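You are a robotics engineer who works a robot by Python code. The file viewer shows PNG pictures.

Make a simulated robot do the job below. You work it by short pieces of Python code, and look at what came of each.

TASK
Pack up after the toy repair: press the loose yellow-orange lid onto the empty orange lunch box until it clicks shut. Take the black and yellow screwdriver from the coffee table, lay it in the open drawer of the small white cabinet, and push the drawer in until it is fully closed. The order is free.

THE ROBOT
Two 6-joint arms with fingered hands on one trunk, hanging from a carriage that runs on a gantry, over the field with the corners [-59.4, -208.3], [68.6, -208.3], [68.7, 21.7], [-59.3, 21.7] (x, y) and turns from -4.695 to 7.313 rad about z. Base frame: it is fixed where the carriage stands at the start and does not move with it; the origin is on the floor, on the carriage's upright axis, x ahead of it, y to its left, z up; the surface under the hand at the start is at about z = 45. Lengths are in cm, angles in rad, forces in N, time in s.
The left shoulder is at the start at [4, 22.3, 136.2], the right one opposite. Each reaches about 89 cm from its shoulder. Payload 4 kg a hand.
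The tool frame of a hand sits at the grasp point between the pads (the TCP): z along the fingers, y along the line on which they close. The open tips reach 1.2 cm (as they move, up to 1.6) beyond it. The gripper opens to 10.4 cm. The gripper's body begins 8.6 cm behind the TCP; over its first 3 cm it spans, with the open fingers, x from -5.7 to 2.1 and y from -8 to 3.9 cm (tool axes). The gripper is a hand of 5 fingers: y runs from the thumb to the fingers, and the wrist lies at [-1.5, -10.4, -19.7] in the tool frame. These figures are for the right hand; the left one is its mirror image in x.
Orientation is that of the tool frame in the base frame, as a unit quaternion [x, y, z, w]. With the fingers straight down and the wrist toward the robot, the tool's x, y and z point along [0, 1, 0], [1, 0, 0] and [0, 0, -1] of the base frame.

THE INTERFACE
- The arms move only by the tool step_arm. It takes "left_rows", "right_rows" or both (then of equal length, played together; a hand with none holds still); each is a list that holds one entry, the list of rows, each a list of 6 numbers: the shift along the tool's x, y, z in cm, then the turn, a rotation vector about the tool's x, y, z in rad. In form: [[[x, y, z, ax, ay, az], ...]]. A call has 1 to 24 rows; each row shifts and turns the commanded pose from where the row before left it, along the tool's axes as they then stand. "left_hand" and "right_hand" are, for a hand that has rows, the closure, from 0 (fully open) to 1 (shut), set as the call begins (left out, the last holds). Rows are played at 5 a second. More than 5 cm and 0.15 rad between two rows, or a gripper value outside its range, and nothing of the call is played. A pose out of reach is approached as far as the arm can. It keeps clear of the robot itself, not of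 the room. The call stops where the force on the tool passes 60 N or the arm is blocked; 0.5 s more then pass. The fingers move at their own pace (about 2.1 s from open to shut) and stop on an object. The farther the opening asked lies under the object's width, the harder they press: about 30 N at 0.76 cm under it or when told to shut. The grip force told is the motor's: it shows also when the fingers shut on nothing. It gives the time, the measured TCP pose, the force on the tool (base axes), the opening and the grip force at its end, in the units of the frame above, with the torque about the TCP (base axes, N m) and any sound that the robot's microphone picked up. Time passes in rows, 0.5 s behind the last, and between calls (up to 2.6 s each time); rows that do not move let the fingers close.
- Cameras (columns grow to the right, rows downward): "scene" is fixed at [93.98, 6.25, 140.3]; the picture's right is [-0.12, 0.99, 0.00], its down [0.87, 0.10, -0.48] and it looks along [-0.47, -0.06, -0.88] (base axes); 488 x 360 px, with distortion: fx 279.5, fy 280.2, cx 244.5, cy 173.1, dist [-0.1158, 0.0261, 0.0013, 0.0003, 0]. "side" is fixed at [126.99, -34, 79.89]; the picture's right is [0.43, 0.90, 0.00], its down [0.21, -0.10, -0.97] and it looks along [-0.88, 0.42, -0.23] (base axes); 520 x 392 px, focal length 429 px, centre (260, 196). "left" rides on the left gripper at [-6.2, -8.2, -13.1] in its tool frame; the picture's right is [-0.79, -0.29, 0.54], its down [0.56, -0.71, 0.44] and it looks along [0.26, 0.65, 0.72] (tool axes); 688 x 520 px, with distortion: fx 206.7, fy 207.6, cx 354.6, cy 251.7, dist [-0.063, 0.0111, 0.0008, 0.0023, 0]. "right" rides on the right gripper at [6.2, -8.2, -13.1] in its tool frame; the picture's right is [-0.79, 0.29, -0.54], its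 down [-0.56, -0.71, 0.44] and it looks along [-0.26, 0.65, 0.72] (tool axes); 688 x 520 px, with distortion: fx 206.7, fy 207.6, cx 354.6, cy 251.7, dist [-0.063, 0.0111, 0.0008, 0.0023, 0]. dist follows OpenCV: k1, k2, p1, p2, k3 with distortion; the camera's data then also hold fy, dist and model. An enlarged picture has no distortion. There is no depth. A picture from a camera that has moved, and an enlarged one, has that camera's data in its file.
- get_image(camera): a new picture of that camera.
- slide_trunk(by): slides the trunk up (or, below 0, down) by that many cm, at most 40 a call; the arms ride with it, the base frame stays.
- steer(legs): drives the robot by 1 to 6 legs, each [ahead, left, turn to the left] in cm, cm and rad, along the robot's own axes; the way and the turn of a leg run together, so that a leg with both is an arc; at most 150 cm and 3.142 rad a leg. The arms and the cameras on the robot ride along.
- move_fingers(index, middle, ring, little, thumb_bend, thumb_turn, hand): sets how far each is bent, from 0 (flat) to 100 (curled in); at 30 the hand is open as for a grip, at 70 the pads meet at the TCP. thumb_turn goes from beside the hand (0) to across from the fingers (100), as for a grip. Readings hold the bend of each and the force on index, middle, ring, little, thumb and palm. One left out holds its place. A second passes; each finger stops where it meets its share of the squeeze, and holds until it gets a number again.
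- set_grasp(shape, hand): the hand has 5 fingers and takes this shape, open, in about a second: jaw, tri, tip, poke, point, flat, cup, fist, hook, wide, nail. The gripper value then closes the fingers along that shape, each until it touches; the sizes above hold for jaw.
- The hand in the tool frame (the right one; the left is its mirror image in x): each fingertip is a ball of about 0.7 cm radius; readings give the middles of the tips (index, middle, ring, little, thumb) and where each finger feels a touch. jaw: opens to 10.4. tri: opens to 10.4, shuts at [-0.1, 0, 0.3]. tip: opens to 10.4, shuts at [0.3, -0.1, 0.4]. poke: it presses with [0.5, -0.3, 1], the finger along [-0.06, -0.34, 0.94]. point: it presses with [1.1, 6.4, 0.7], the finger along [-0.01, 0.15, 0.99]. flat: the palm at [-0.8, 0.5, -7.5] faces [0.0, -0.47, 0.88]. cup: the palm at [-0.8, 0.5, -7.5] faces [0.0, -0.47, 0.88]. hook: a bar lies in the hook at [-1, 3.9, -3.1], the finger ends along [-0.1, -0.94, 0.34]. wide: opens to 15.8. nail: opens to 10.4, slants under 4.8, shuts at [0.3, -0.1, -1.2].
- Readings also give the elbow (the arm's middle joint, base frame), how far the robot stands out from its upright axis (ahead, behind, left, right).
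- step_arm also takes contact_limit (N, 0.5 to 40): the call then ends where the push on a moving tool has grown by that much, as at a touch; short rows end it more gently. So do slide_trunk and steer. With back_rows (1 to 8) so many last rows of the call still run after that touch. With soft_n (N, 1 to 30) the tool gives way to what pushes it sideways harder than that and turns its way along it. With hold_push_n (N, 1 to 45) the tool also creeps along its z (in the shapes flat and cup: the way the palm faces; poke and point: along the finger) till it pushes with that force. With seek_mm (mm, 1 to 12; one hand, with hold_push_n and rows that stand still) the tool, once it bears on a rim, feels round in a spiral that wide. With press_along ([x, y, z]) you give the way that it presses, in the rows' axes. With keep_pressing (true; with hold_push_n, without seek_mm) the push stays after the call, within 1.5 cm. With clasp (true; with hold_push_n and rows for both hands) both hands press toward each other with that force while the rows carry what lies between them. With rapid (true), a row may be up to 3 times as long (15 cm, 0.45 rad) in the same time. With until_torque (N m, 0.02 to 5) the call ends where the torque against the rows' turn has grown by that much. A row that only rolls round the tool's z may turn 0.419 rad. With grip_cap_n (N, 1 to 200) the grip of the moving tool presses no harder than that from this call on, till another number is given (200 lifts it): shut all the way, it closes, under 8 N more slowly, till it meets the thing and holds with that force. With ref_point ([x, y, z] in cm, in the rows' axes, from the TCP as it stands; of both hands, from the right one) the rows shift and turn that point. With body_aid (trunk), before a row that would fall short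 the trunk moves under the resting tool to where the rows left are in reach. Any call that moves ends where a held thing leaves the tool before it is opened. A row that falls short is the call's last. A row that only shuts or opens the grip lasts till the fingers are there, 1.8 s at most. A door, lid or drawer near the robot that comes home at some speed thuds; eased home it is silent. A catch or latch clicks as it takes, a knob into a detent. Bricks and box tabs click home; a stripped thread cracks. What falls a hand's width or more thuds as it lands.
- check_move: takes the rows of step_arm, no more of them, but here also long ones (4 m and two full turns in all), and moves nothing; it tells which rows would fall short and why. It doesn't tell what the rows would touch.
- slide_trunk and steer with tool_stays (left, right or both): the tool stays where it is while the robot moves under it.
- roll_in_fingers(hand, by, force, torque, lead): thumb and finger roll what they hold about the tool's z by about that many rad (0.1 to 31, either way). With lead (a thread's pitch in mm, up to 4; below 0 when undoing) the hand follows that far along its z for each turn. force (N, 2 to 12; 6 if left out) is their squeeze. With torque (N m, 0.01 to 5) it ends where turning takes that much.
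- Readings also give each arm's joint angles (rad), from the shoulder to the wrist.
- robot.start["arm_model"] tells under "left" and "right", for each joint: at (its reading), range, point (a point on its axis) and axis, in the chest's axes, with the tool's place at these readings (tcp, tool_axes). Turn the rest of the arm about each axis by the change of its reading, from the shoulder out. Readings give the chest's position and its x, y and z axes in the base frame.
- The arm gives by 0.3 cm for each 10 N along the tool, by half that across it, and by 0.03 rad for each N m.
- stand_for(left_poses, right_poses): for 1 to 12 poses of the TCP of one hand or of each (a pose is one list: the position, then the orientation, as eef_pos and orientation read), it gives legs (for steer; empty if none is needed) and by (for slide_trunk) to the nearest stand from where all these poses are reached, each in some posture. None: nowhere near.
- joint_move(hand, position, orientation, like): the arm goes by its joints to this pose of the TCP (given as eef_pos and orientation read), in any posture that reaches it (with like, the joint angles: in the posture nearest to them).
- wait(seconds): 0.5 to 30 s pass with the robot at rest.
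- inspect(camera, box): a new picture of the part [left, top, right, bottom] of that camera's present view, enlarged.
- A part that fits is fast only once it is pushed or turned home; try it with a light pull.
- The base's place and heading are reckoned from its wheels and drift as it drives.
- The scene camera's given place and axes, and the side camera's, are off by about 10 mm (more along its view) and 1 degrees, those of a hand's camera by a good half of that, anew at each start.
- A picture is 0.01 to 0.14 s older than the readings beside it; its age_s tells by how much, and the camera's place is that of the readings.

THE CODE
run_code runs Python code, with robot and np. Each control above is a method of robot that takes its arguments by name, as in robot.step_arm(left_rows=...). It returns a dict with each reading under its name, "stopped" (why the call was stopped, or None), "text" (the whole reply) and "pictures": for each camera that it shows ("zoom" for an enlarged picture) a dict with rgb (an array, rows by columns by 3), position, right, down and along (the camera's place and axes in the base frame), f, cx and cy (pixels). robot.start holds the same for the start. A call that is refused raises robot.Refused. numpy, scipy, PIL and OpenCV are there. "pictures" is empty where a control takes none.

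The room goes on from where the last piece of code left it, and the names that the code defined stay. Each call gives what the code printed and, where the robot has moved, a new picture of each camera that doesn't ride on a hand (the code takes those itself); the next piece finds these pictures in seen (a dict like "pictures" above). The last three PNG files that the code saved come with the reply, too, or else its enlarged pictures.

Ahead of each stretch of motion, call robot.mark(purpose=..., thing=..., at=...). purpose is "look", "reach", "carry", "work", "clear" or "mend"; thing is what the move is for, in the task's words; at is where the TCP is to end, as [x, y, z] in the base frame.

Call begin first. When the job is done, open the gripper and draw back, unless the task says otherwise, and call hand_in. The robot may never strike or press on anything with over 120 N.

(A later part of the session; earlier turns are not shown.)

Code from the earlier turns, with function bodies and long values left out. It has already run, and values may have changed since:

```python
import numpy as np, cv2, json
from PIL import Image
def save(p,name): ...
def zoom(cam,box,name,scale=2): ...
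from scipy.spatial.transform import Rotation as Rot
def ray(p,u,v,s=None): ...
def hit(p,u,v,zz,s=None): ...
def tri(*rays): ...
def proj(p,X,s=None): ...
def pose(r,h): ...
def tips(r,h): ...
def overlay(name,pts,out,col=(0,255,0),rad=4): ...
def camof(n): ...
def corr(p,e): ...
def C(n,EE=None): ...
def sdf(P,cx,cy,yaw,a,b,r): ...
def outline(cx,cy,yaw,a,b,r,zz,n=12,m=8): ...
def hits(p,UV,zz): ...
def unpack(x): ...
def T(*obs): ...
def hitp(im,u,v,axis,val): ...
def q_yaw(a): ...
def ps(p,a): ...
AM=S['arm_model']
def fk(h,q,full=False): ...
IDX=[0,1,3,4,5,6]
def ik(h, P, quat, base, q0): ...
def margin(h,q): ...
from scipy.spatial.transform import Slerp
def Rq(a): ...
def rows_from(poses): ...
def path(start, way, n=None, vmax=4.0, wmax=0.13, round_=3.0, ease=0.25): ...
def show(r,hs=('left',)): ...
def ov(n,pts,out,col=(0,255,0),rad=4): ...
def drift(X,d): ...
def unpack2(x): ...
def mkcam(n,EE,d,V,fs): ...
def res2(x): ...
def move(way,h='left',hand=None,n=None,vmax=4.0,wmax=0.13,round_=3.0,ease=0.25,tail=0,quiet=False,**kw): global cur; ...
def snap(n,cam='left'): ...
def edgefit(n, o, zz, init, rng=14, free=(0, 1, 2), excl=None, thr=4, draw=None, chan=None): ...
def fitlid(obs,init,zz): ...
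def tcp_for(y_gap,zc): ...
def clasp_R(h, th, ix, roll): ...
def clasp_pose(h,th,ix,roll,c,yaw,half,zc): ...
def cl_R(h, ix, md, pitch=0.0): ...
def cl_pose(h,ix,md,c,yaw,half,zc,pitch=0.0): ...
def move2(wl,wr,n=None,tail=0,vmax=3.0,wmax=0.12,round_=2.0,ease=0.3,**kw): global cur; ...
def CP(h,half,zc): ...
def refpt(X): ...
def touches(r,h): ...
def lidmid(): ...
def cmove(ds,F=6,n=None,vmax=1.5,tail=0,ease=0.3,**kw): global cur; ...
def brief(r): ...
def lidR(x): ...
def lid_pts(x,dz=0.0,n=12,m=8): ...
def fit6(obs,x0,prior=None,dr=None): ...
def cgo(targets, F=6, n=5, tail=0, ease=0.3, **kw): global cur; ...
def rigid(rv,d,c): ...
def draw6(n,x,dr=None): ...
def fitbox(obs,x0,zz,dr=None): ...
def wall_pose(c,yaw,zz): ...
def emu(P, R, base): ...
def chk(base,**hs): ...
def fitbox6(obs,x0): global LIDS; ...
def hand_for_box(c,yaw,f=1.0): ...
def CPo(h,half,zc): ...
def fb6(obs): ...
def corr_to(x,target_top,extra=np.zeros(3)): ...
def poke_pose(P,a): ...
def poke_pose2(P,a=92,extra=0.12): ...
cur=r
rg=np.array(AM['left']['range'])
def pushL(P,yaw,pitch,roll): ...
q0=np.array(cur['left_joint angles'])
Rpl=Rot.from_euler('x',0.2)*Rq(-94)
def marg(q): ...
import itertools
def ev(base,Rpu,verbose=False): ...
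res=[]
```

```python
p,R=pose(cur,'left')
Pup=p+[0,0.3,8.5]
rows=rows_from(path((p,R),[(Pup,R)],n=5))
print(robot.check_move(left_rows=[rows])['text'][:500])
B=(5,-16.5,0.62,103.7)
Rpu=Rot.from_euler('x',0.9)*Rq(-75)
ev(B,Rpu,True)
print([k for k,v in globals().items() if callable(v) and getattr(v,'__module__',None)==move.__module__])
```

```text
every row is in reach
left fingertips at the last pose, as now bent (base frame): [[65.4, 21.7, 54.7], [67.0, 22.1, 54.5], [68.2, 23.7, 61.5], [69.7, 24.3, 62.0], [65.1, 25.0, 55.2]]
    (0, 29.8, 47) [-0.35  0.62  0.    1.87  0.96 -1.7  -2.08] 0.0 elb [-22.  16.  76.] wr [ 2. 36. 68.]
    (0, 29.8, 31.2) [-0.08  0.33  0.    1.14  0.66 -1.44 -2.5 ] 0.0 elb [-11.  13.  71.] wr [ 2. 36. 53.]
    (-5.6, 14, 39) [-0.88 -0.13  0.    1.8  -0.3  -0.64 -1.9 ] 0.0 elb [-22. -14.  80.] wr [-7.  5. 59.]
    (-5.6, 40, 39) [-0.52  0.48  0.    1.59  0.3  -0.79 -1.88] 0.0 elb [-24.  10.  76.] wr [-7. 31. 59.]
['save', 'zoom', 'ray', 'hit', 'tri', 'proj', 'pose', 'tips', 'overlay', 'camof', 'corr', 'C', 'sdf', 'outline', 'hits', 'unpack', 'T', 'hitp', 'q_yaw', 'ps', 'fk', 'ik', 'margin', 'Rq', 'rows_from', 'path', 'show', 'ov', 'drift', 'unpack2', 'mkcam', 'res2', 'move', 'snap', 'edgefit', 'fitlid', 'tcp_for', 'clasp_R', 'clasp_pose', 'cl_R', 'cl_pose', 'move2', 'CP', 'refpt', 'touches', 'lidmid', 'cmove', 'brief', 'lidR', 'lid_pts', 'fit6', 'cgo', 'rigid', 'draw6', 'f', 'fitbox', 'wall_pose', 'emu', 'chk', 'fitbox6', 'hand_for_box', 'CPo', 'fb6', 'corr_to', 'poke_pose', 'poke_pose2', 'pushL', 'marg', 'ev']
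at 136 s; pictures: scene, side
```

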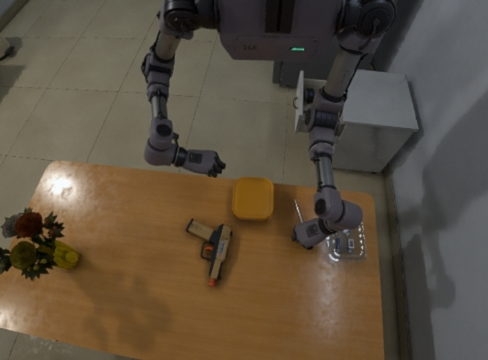

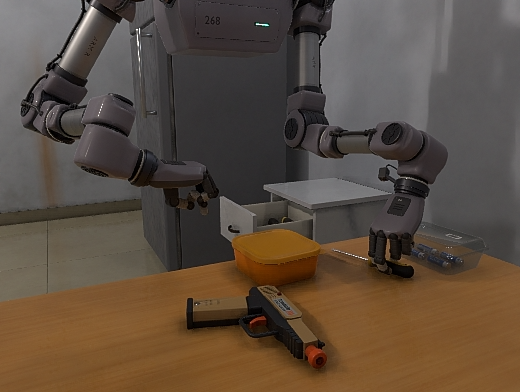

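```python
robot.mark(purpose='carry',thing='black and yellow screwdriver',at=[0.0,29.8,31.2])
r=move([(Pup,R)],h='left',n=6)
snap('g2_L.png','left')
for bb in [B,(4,-18,0.6,103.7)]:
    print(chk(bb,left=[((0,29.8,47),Rpl),((0,29.8,31.2),Rpl),((0,28,47),Rpl),((-5.6,14,45),Rpu),((-5.6,14,39),Rpu),((-5.6,40,39),Rpu)]))
```

```text
6 rows
stopped: None | t 137.5 | base [24.07, 5.44, 0.075] chest [24.17, 5.78, 103.74]
left {'eef_pos': [65.7, 23.28, 55.16], 'orientation': [0.987, 0.144, -0.01, -0.073], 'wrist_force': [0.6, -0.1, -0.4], 'torque': [-0.04, 0.01, -0.02], 'grip_width': 1.94, 'grasp_force': 18.1, 'shape': 'tri', 'bend': [64.0, 63.0, 100.0, 100.0, 62.0, 100.0], 'finger forces': [6.8, 8.7, 0.0, 0.1, 15.3, 0.0], 'fingertips': [[-0.74, 1.5, 0.27], [0.99, 1.61, 0.38], [2.68, -0.52, -6.62], [4.27, -0.73, -7.1], [-0.06, -1.8, 0.29]], 'touch': [[-0.62, 1.08, 0.25], [1.02, 1.22, 0.26], None, None, [0.09, -1.33, 0.4]], 'joint angles': [0.143, -0.194, 0.0, 1.796, 0.3, -1.812, -1.248], 'elbow': [34.57, 22.06, 70.91]}
left joints allow a turn about the tool's z of [0.349, 0.0]
['every row is in reach']
['every row is in reach']
at 138 s; pictures: scene, side, g2_L.png
```

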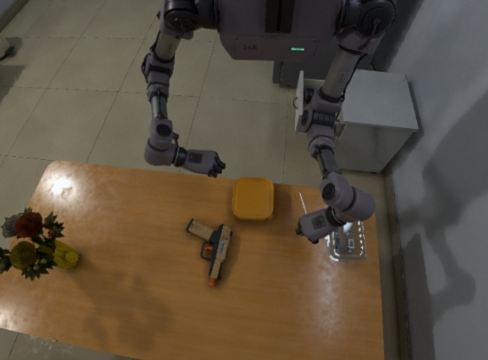

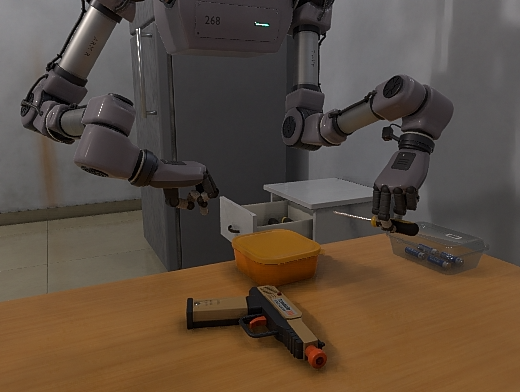

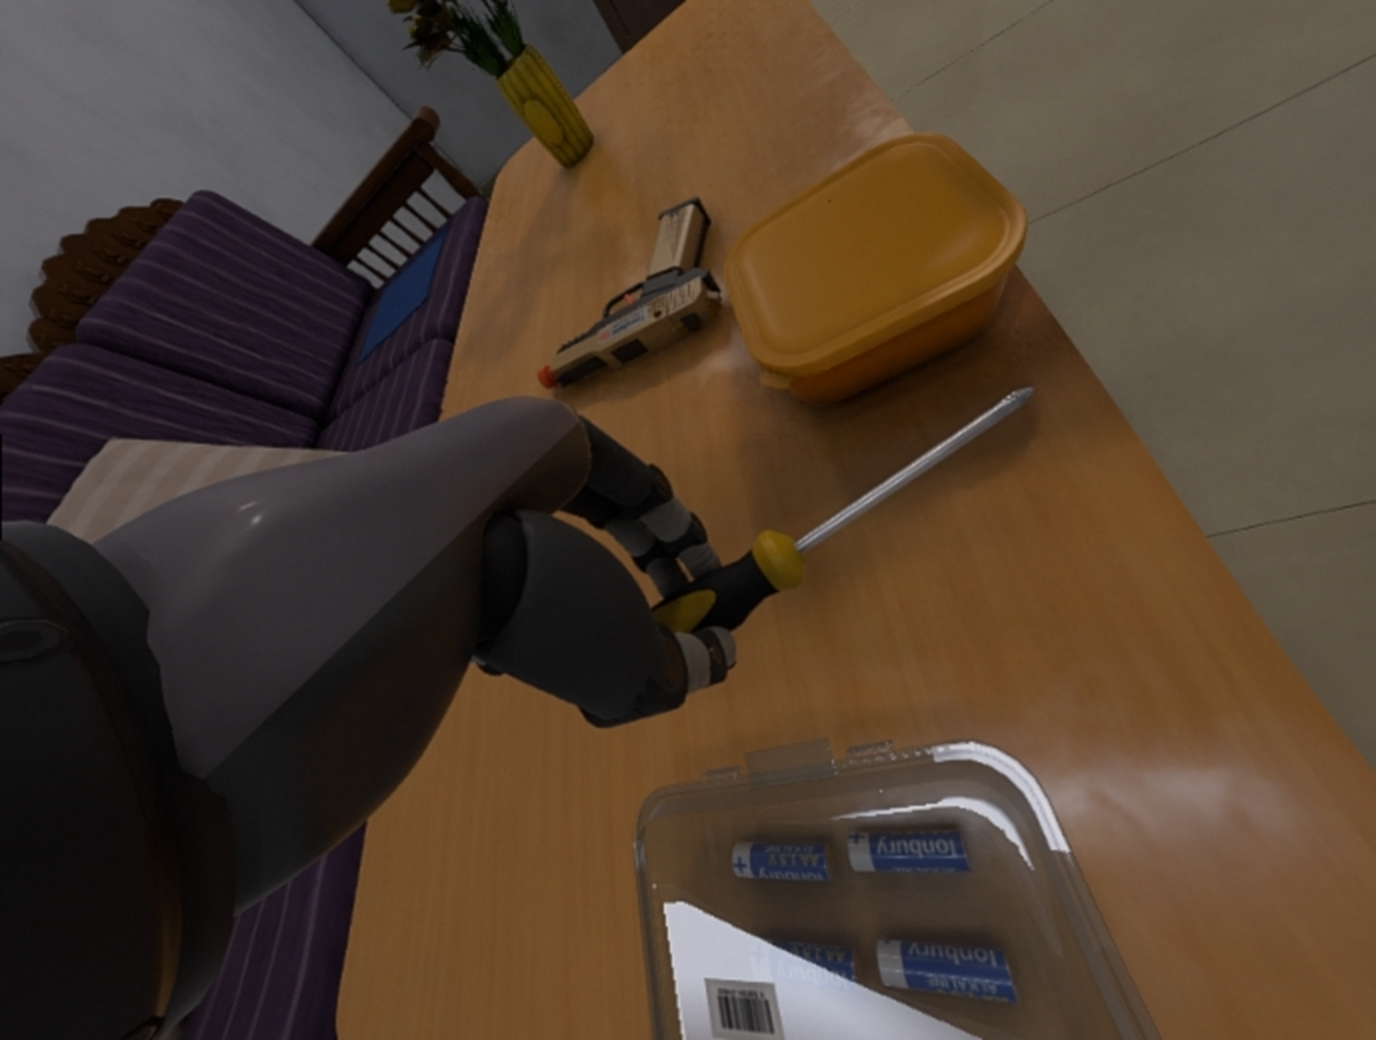

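```python
zoom('side',[320,185,440,275],'g3_sd.png')
b=cur['robot x, y, heading']
tgt=(4.5,-17.0,0.62)
th=tgt[2]-b[2]
d=Rot.from_euler('z',-b[2]).apply([tgt[0]-b[0],tgt[1]-b[1],0])
leg=(th/2)/np.sin(th/2)*Rot.from_euler('z',-th/2).apply(d)
leg=[float(leg[0]),float(leg[1]),float(th)]; print(leg)
rel={k:Rot.from_euler('z',-b[2]).apply(np.array(cur[k])-[b[0],b[1],0]) for k in ('left_eef_pos','right_eef_pos','left_elbow','right_elbow')}
for s in np.linspace(0.001,1,6):
    t=th*s; dd=np.sin(t/2)/(t/2)*Rot.from_euler('z',b[2]+t/2).apply([leg[0]*s,leg[1]*s,0])+[b[0],b[1],0]
    print(np.round(dd[:2],1),[np.round(dd+Rot.from_euler('z',b[2]+t).apply(v),0).tolist() for v in rel.values()])
```

```text
g3_sd.png 4.33 times; it has an f, cx and cy of its own 1858.1 -260.0 48.7 (392, 520, 3)
[-26.36725966964143, -14.614361595614376, 0.545]
[24.   5.4] [[66.0, 23.0, 55.0], [49.0, -9.0, 57.0], [35.0, 22.0, 71.0], [21.0, -34.0, 76.0]]
[19.2  1.8] [[59.0, 24.0, 55.0], [45.0, -9.0, 57.0], [28.0, 20.0, 71.0], [20.0, -38.0, 76.0]]
[14.8 -2.2] [[52.0, 24.0, 55.0], [42.0, -11.0, 57.0], [21.0, 16.0, 71.0], [20.0, -42.0, 76.0]]
[10.8 -6.8] [[45.0, 24.0, 55.0], [39.0, -12.0, 57.0], [15.0, 12.0, 71.0], [20.0, -45.0, 76.0]]
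[  7.4 -11.7] [[38.0, 22.0, 55.0], [36.0, -14.0, 57.0], [10.0, 8.0, 71.0], [21.0, -49.0, 76.0]]
[  4.5 -17. ] [[31.0, 20.0, 55.0], [33.0, -16.0, 57.0], [5.0, 3.0, 71.0], [22.0, -53.0, 76.0]]
at 138 s; pictures: g3_sd.png
```

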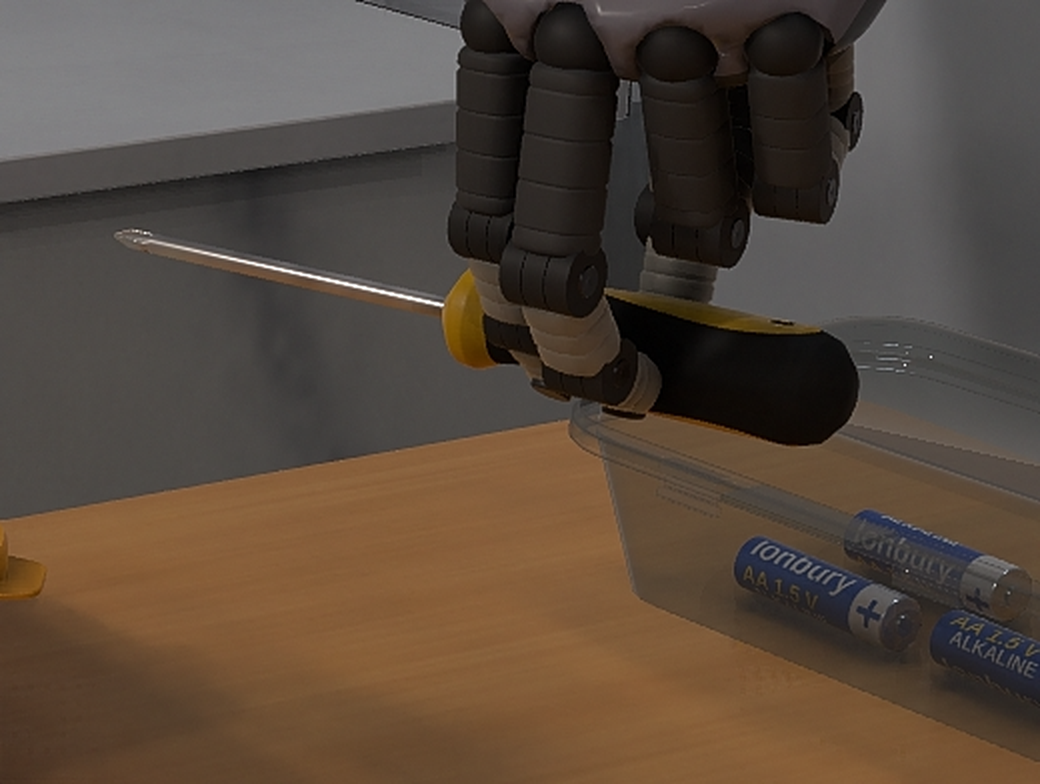

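```python
tipw=T(('g3_sd',113,236),('g2_L',1033,391)); print(tipw)
tipw=tipw[0] if isinstance(tipw,tuple) else tipw
p,R=pose(cur,'left'); tip_t=R.inv().apply(np.array(tipw)[:3]-p); print('tip in tool',tip_t)
r=robot.steer(legs=[leg]); cur=r; show(r,('left',))
snap('g4_L.png','left')
```

```text
(array([52.336, 19.087, 54.689]), [0.011686046350961255, 0.011686046350973428])
tip in tool [-14.005   0.266   0.419]
stopped: None | t 140.0 | base [4.31, -16.81, 0.614] chest [4.36, -16.73, 103.85]
left {'eef_pos': [30.96, 19.52, 55.17], 'orientation': [0.913, 0.4, -0.031, -0.071], 'wrist_force': [0.1, -0.6, -0.8], 'torque': [0.02, 0.0, 0.03], 'grip_width': 1.88, 'grasp_force': 17.9, 'shape': 'tri', 'bend': [65.0, 64.0, 100.0, 100.0, 62.0, 100.0], 'finger forces': [6.6, 8.8, 0.0, 0.0, 15.2, 0.1], 'fingertips': [[-0.74, 1.5, 0.27], [0.99, 1.51, 0.42], [2.68, -0.52, -6.62], [4.27, -0.73, -7.1], [-0.06, -1.8, 0.29]], 'touch': [[-0.54, 1.01, 0.17], [1.02, 1.13, 0.32], None, None, [-0.02, -1.4, 0.47]], 'joint angles': [0.145, -0.197, 0.0, 1.796, 0.288, -1.815, -1.25], 'elbow': [5.12, 2.8, 70.86]}
at 140 s; pictures: scene, side, g4_L.png
```

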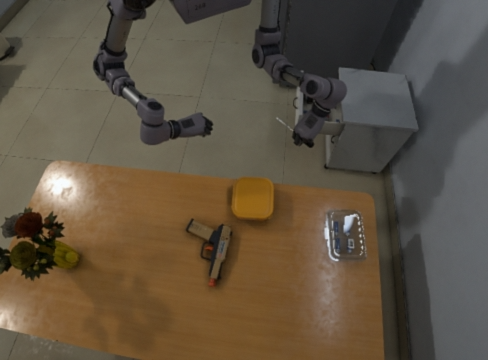

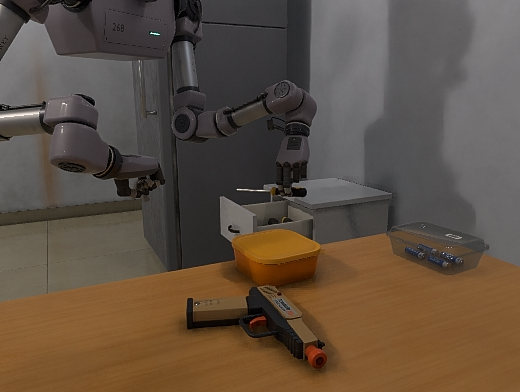

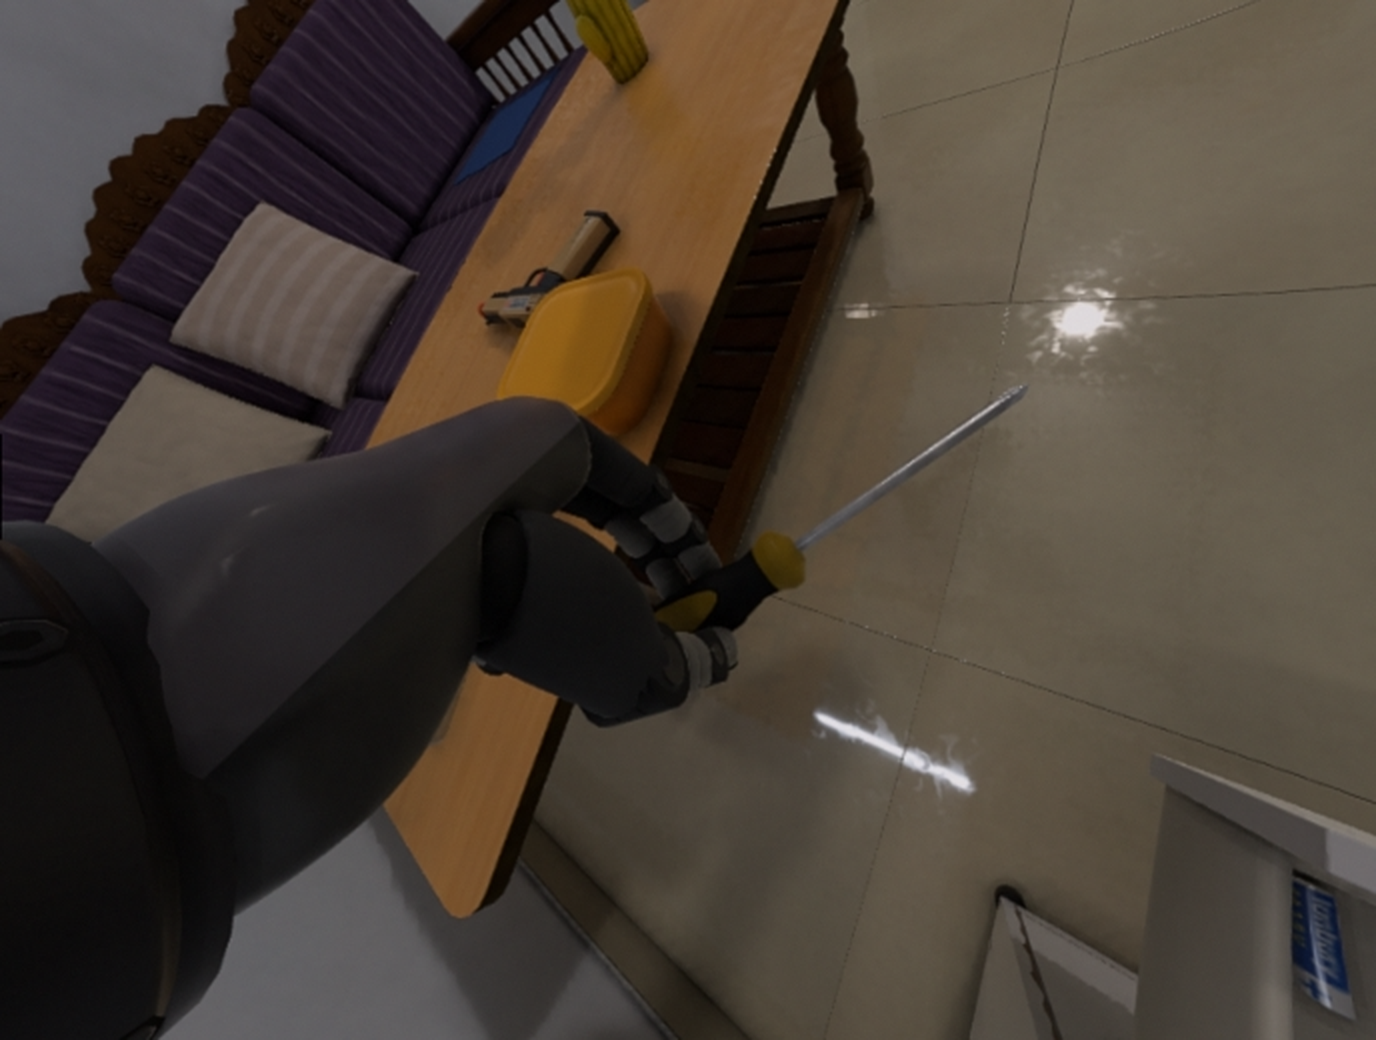

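```python
zoom('side',[225,160,315,228],'g5_sd.png')
zoom('scene',[262,95,344,156],'g5_sc.png')
p,R=pose(cur,'left'); tw=p+R.apply(tip_t); print(tw)
print(proj(C('g5_sd'),tw),proj(C('g5_sc'),tw))
print(np.round(proj(C('g4_L'),[[9.05,19.8,42.85],[9.05,21.3,42.85]])))
```

```text
g5_sd.png 5.76 times; it has an f, cx and cy of its own 2471.8 202.4 207.5 (392, 520, 3)
g5_sc.png 5.72 times; it has an f, cx and cy of its own 1598.2 -97.6 457.1 (360, 488, 3)
[21.611  9.091 54.712]
[[118.386 340.253]] [[165.298 268.826]]
[[1340.  839.]
 [1340.  885.]]
at 140 s; pictures: g5_sd.png, g5_sc.png
```

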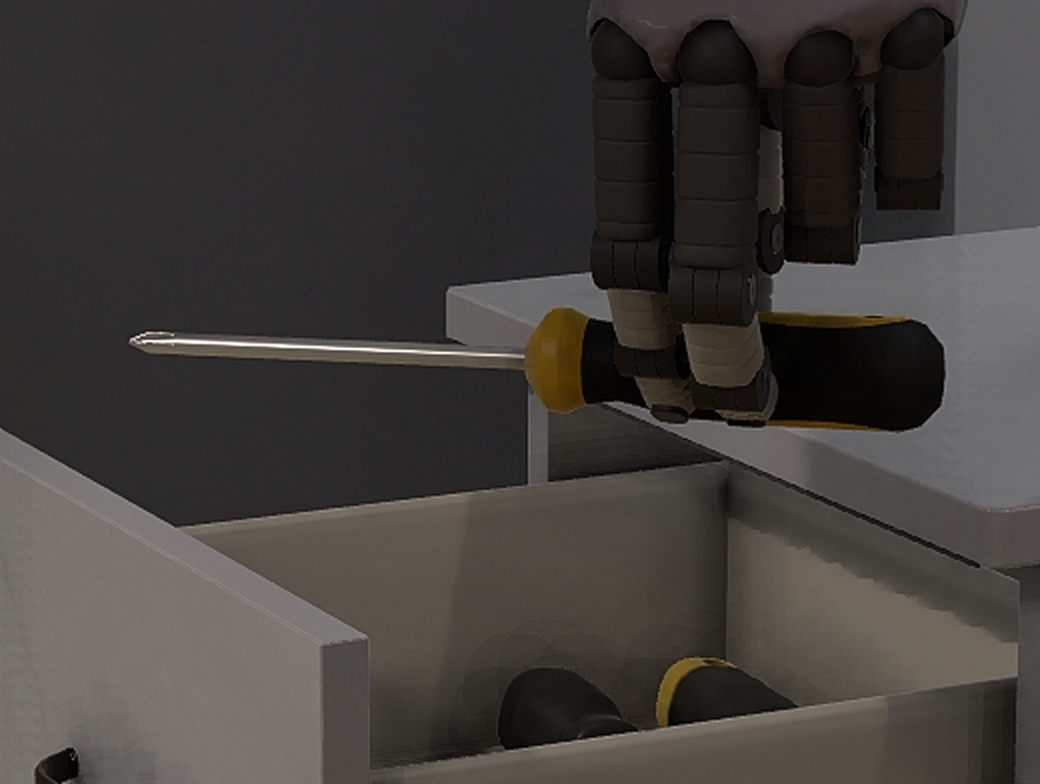

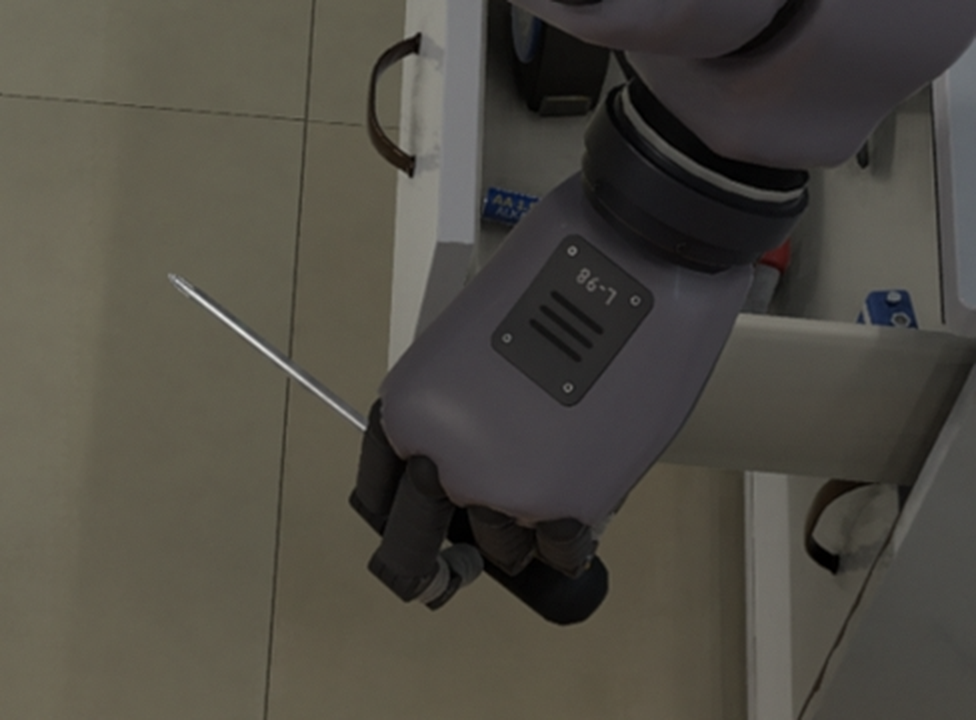

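```python
p,R=pose(cur,'left')
Ph=np.array([0.5,29.3,47.5])
Rmid=Slerp([0,1],Rot.concatenate([R,Rpl]))(0.6)
way=[((12,26.5,53.0),Rmid),(Ph,Rpl)]
rows=rows_from(path((p,R),way,vmax=3.5))
t=robot.check_move(left_rows=[rows])['text']; print(len(rows),t[:300])
if t.startswith('every row'):
    r=move(way,h='left',vmax=3.5)
    snap('h1_L.png','left')
    zoom('scene',[280,65,366,140],'h1_sc.png')
```

```text
13 every row is in reach
left fingertips at the last pose, as now bent (base frame): [[-0.3, 28.0, 47.0], [1.4, 27.9, 46.9], [3.3, 28.4, 54.1], [4.9, 28.4, 54.6], [0.7, 31.2, 47.6]]
13 rows
stopped: None | t 142.9 | base [4.3, -16.84, 0.614] chest [4.39, -16.69, 103.85]
left {'eef_pos': [0.52, 29.28, 47.62], 'orientation': [0.995, -0.032, -0.006, -0.099], 'wrist_force': [-0.5, -0.3, -0.7], 'torque': [0.03, 0.01, -0.02], 'grip_width': 1.88, 'grasp_force': 18.1, 'shape': 'tri', 'bend': [65.0, 64.0, 100.0, 100.0, 62.0, 100.0], 'finger forces': [6.7, 8.9, 0.0, 0.0, 15.3, 0.0], 'fingertips': [[-0.74, 1.5, 0.27], [0.99, 1.51, 0.42], [2.68, -0.52, -6.62], [4.27, -0.73, -7.1], [-0.06, -1.8, 0.29]], 'touch': [[-0.67, 1.04, 0.18], [0.92, 1.19, 0.27], None, None, [-0.03, -1.32, 0.35]], 'joint angles': [-0.342, 0.606, 0.0, 1.892, 0.955, -1.724, -2.044], 'elbow': [-21.74, 16.09, 76.22]}
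left joints allow a turn about the tool's z of [0.349, -4.887]
h1_sc.png 4.53 times; it has an f, cx and cy of its own 1267.5 -123.8 510.0 (360, 488, 3)
at 143 s; pictures: scene, side, h1_L.png, h1_sc.png
```

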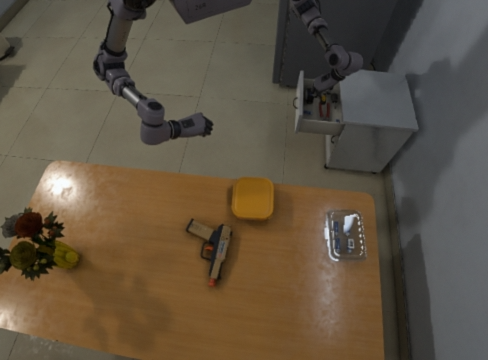

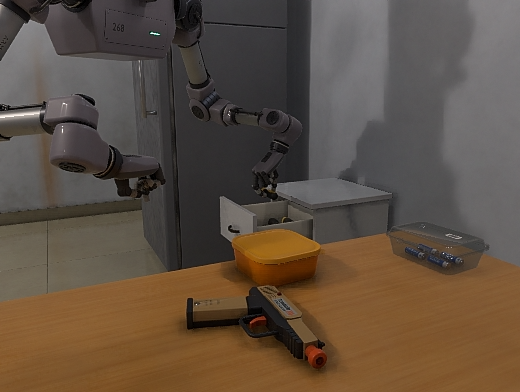

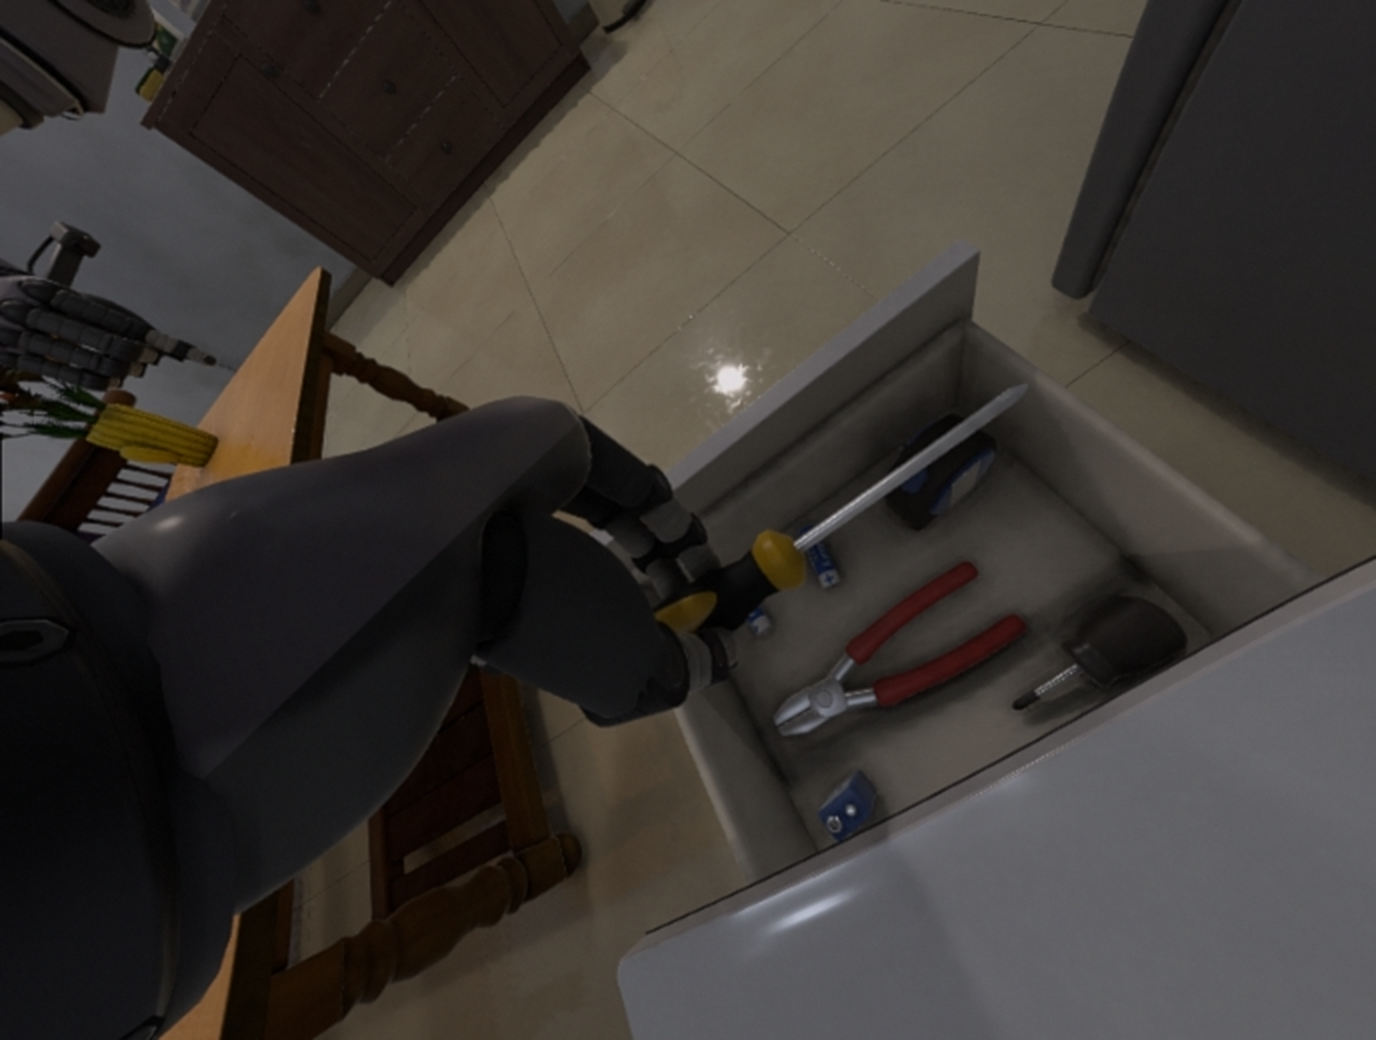

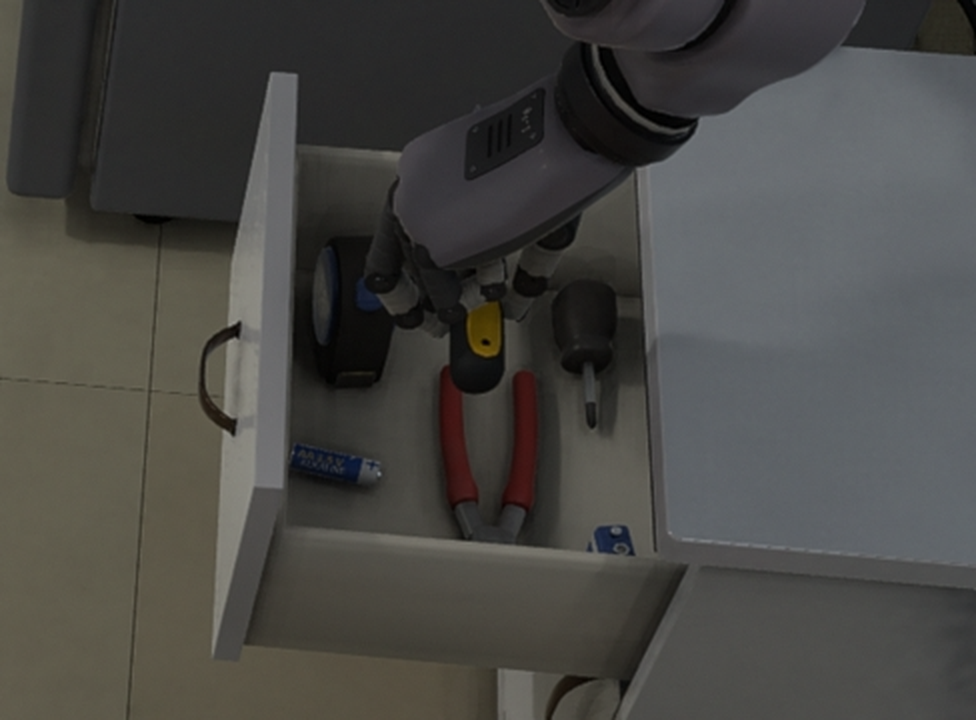

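```python
zoom('left',[340,190,620,430],'h2_L.png')
for nm,a,b_ in [('AA1 plus',('h1_L',833,585),('h1_sc',382,475)),('plier handle1 end',('h1_L',972,570),('h1_sc',450,366)),('plier handle2 end',('h1_L',1022,624),('h1_sc',526,372)),('stubby tip',('h1_L',1015,707),('h1_sc',591,428)),('panel far inner top',('h1_L',980,252),('h1_sc',297,74)),('9V',('h1_L',851,810),('h1_sc',615,531))]:
    print(nm,T(a,b_))
# top-down map at z=30
def topdown(n,zz,out,x0=-22,x1=12,y0=17,y1=45,s=30):
    xs=np.arange(x0,x1,1/s); ys=np.arange(y1,y0,-1/s)
    X,Y=np.meshgrid(xs,ys); uv=proj(C(n),np.c_[X.ravel(),Y.ravel(),np.full(X.size,zz)]).reshape(*X.shape,2).astype(np.float32)
    im=np.array(Image.open(n if n.endswith('.png') else n+'.png').convert('RGB'))
    o=cv2.remap(im,uv[...,0],uv[...,1],cv2.INTER_CUBIC); o=np.clip((o/255.)**0.7*300,0,255).astype(np.uint8)
    for x in range(int(np.ceil(x0/5))*5,x1,5): cv2.line(o,(int((x-x0)*s),0),(int((x-x0)*s),o.shape[0]),(0,255,0),1); cv2.putText(o,str(x),(int((x-x0)*s)+2,14),0,0.5,(255,255,0),1)
    for y in range(int(np.ceil(y0/5))*5,y1,5): cv2.line(o,(0,int((y1-y)*s)),(o.shape[1],int((y1-y)*s)),(0,255,0),1); cv2.putText(o,str(y),(2,int((y1-y)*s)-2),0,0.5,(255,255,0),1)
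    Image.fromarray(o).save(out)
topdown('h1_L',30.2,'td1.png')
```

```text
h2_L.png 1.99 times; it has an f, cx and cy of its own 410.7 73.8 132.8 (516, 688, 3)
AA1 plus (array([-3.056, 28.384, 30.805]), [0.30558783788506505, 0.30558783788506977])
plier handle1 end (array([-11.179,  32.392,  31.017]), [0.018290967514547663, 0.01829096751454433])
plier handle2 end (array([-11.257,  36.588,  30.988]), [0.11711327411687765, 0.11711327411688902])
stubby tip (array([-7.89 , 40.187, 30.519]), [0.18284272579217076, 0.18284272579217842])
panel far inner top (array([-19.845,  21.404,  43.171]), [0.00795720069237319, 0.007957200692352577])
9V (array([ 2.9  , 39.995, 34.603]), [0.15186620047798935, 0.1518662004779769])
at 143 s; pictures: h2_L.png, td1.png
```

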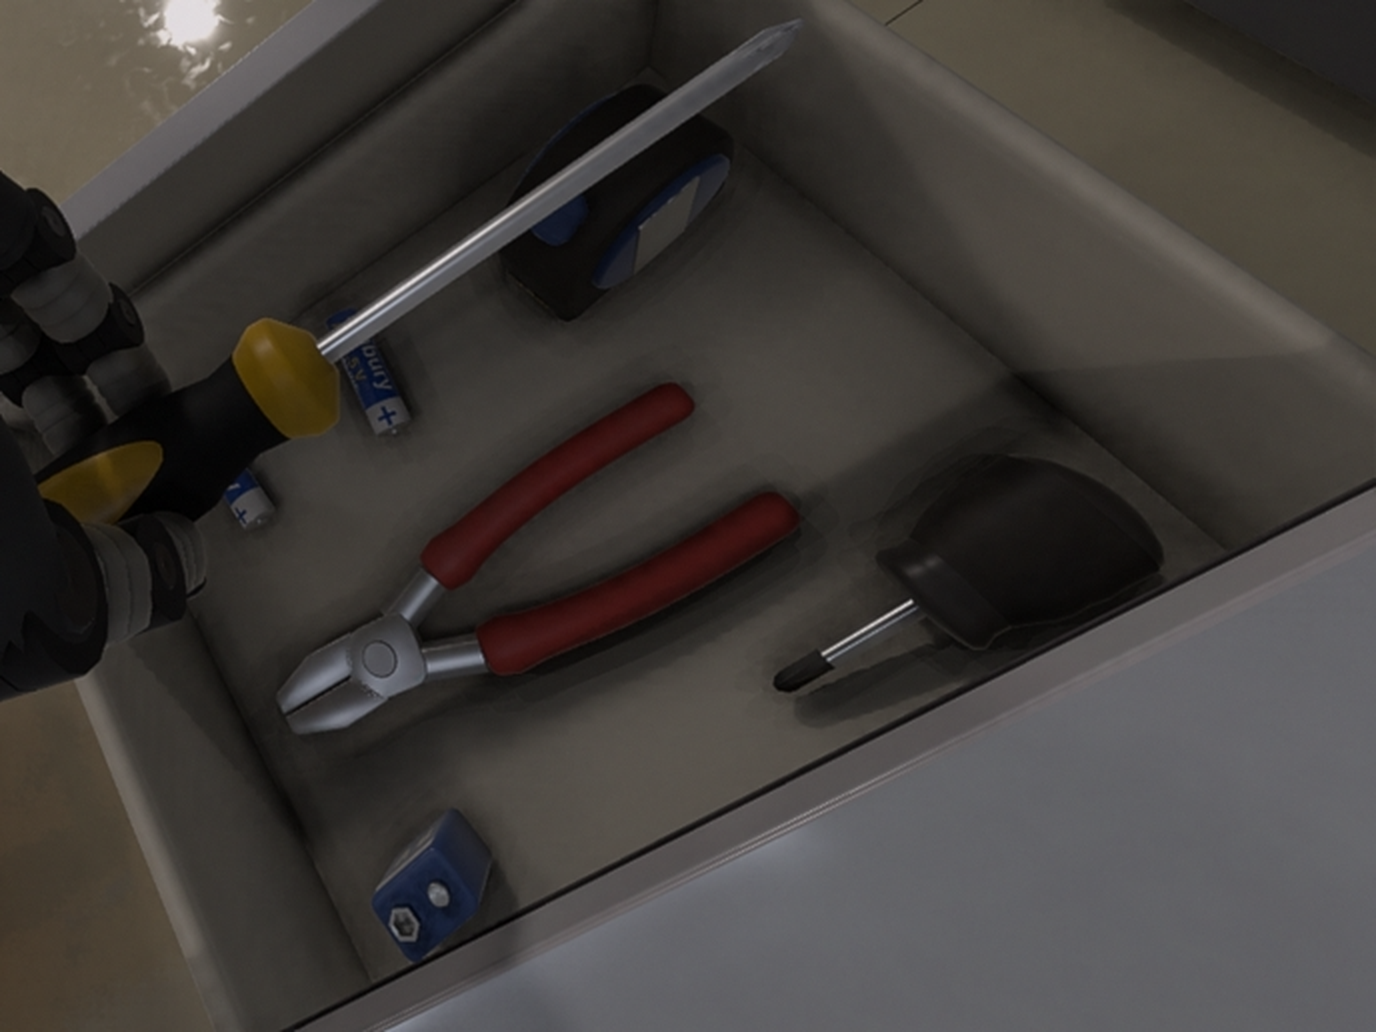

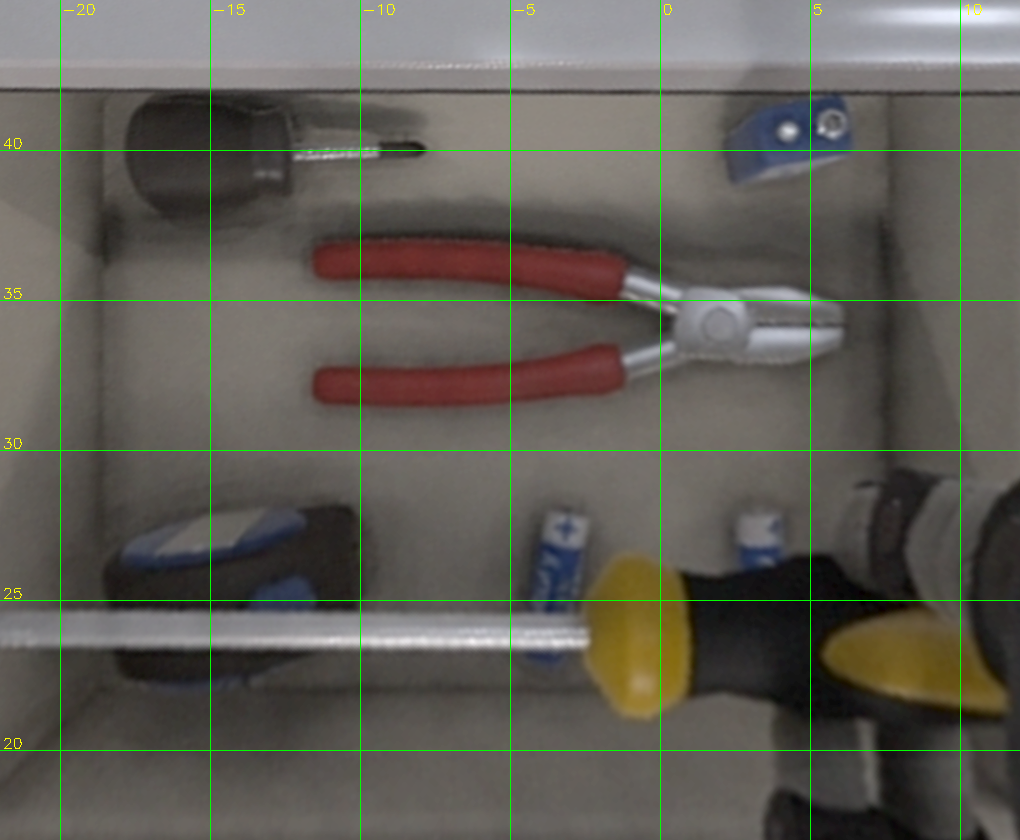

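```python
Rpl=Rot.from_euler('x',0.2)*Rq(-92.5)
Ppl=np.array([0.0,29.9,31.8])
robot.mark(purpose='carry',thing='black and yellow screwdriver',at=[0.0,29.9,31.8])
way=[(Ppl+[0,0,9.5],Rpl),(Ppl+[0,0,2.2],Rpl)]
r=move(way,h='left',vmax=2.6,contact_limit=None) if False else move(way,h='left',vmax=2.6)
snap('h3_L.png','left')
topdown('h3_L',30.6,'td2.png')
zoom('scene',[280,65,366,140],'h3_sc.png')
p,R=pose(cur,'left'); print('tip',p+R.apply(tip_t),'tips',np.round(tips(cur,'left'),1))
```

```text
8 rows
stopped: None | t 145.0 | base [4.3, -16.84, 0.614] chest [4.38, -16.7, 103.85]
left {'eef_pos': [0.17, 29.96, 33.98], 'orientation': [0.994, -0.026, 0.0, -0.103], 'wrist_force': [1.1, -1.0, 0.2], 'torque': [0.01, 0.01, 0.02], 'grip_width': 1.85, 'grasp_force': 18.2, 'shape': 'tri', 'bend': [65.0, 64.0, 100.0, 100.0, 62.0, 100.0], 'finger forces': [6.4, 9.8, 0.0, 0.1, 16.2, 0.1], 'fingertips': [[-0.74, 1.5, 0.27], [1.07, 1.53, 0.44], [2.68, -0.52, -6.62], [4.27, -0.73, -7.1], [-0.06, -1.8, 0.29]], 'touch': [[-0.66, 0.94, 0.2], [0.96, 1.11, 0.28], None, None, [0.06, -1.3, 0.41]], 'joint angles': [-0.136, 0.367, 0.0, 1.293, 0.702, -1.501, -2.412], 'elbow': [-13.43, 13.3, 71.61]}
left joints allow a turn about the tool's z of [0.698, -1.92]
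h3_sc.png 4.53 times; it has an f, cx and cy of its own 1267.5 -123.8 510.0 (360, 488, 3)
tip [-13.828  30.511  33.591] tips [[-0.6 28.6 33.4]
 [ 1.2 28.5 33.2]
 [ 2.8 29.  40.6]
 [ 4.4 29.  41.1]
 [ 0.2 31.8 34.1]]
at 145 s; pictures: scene, side, h3_L.png, td2.png, h3_sc.png
```

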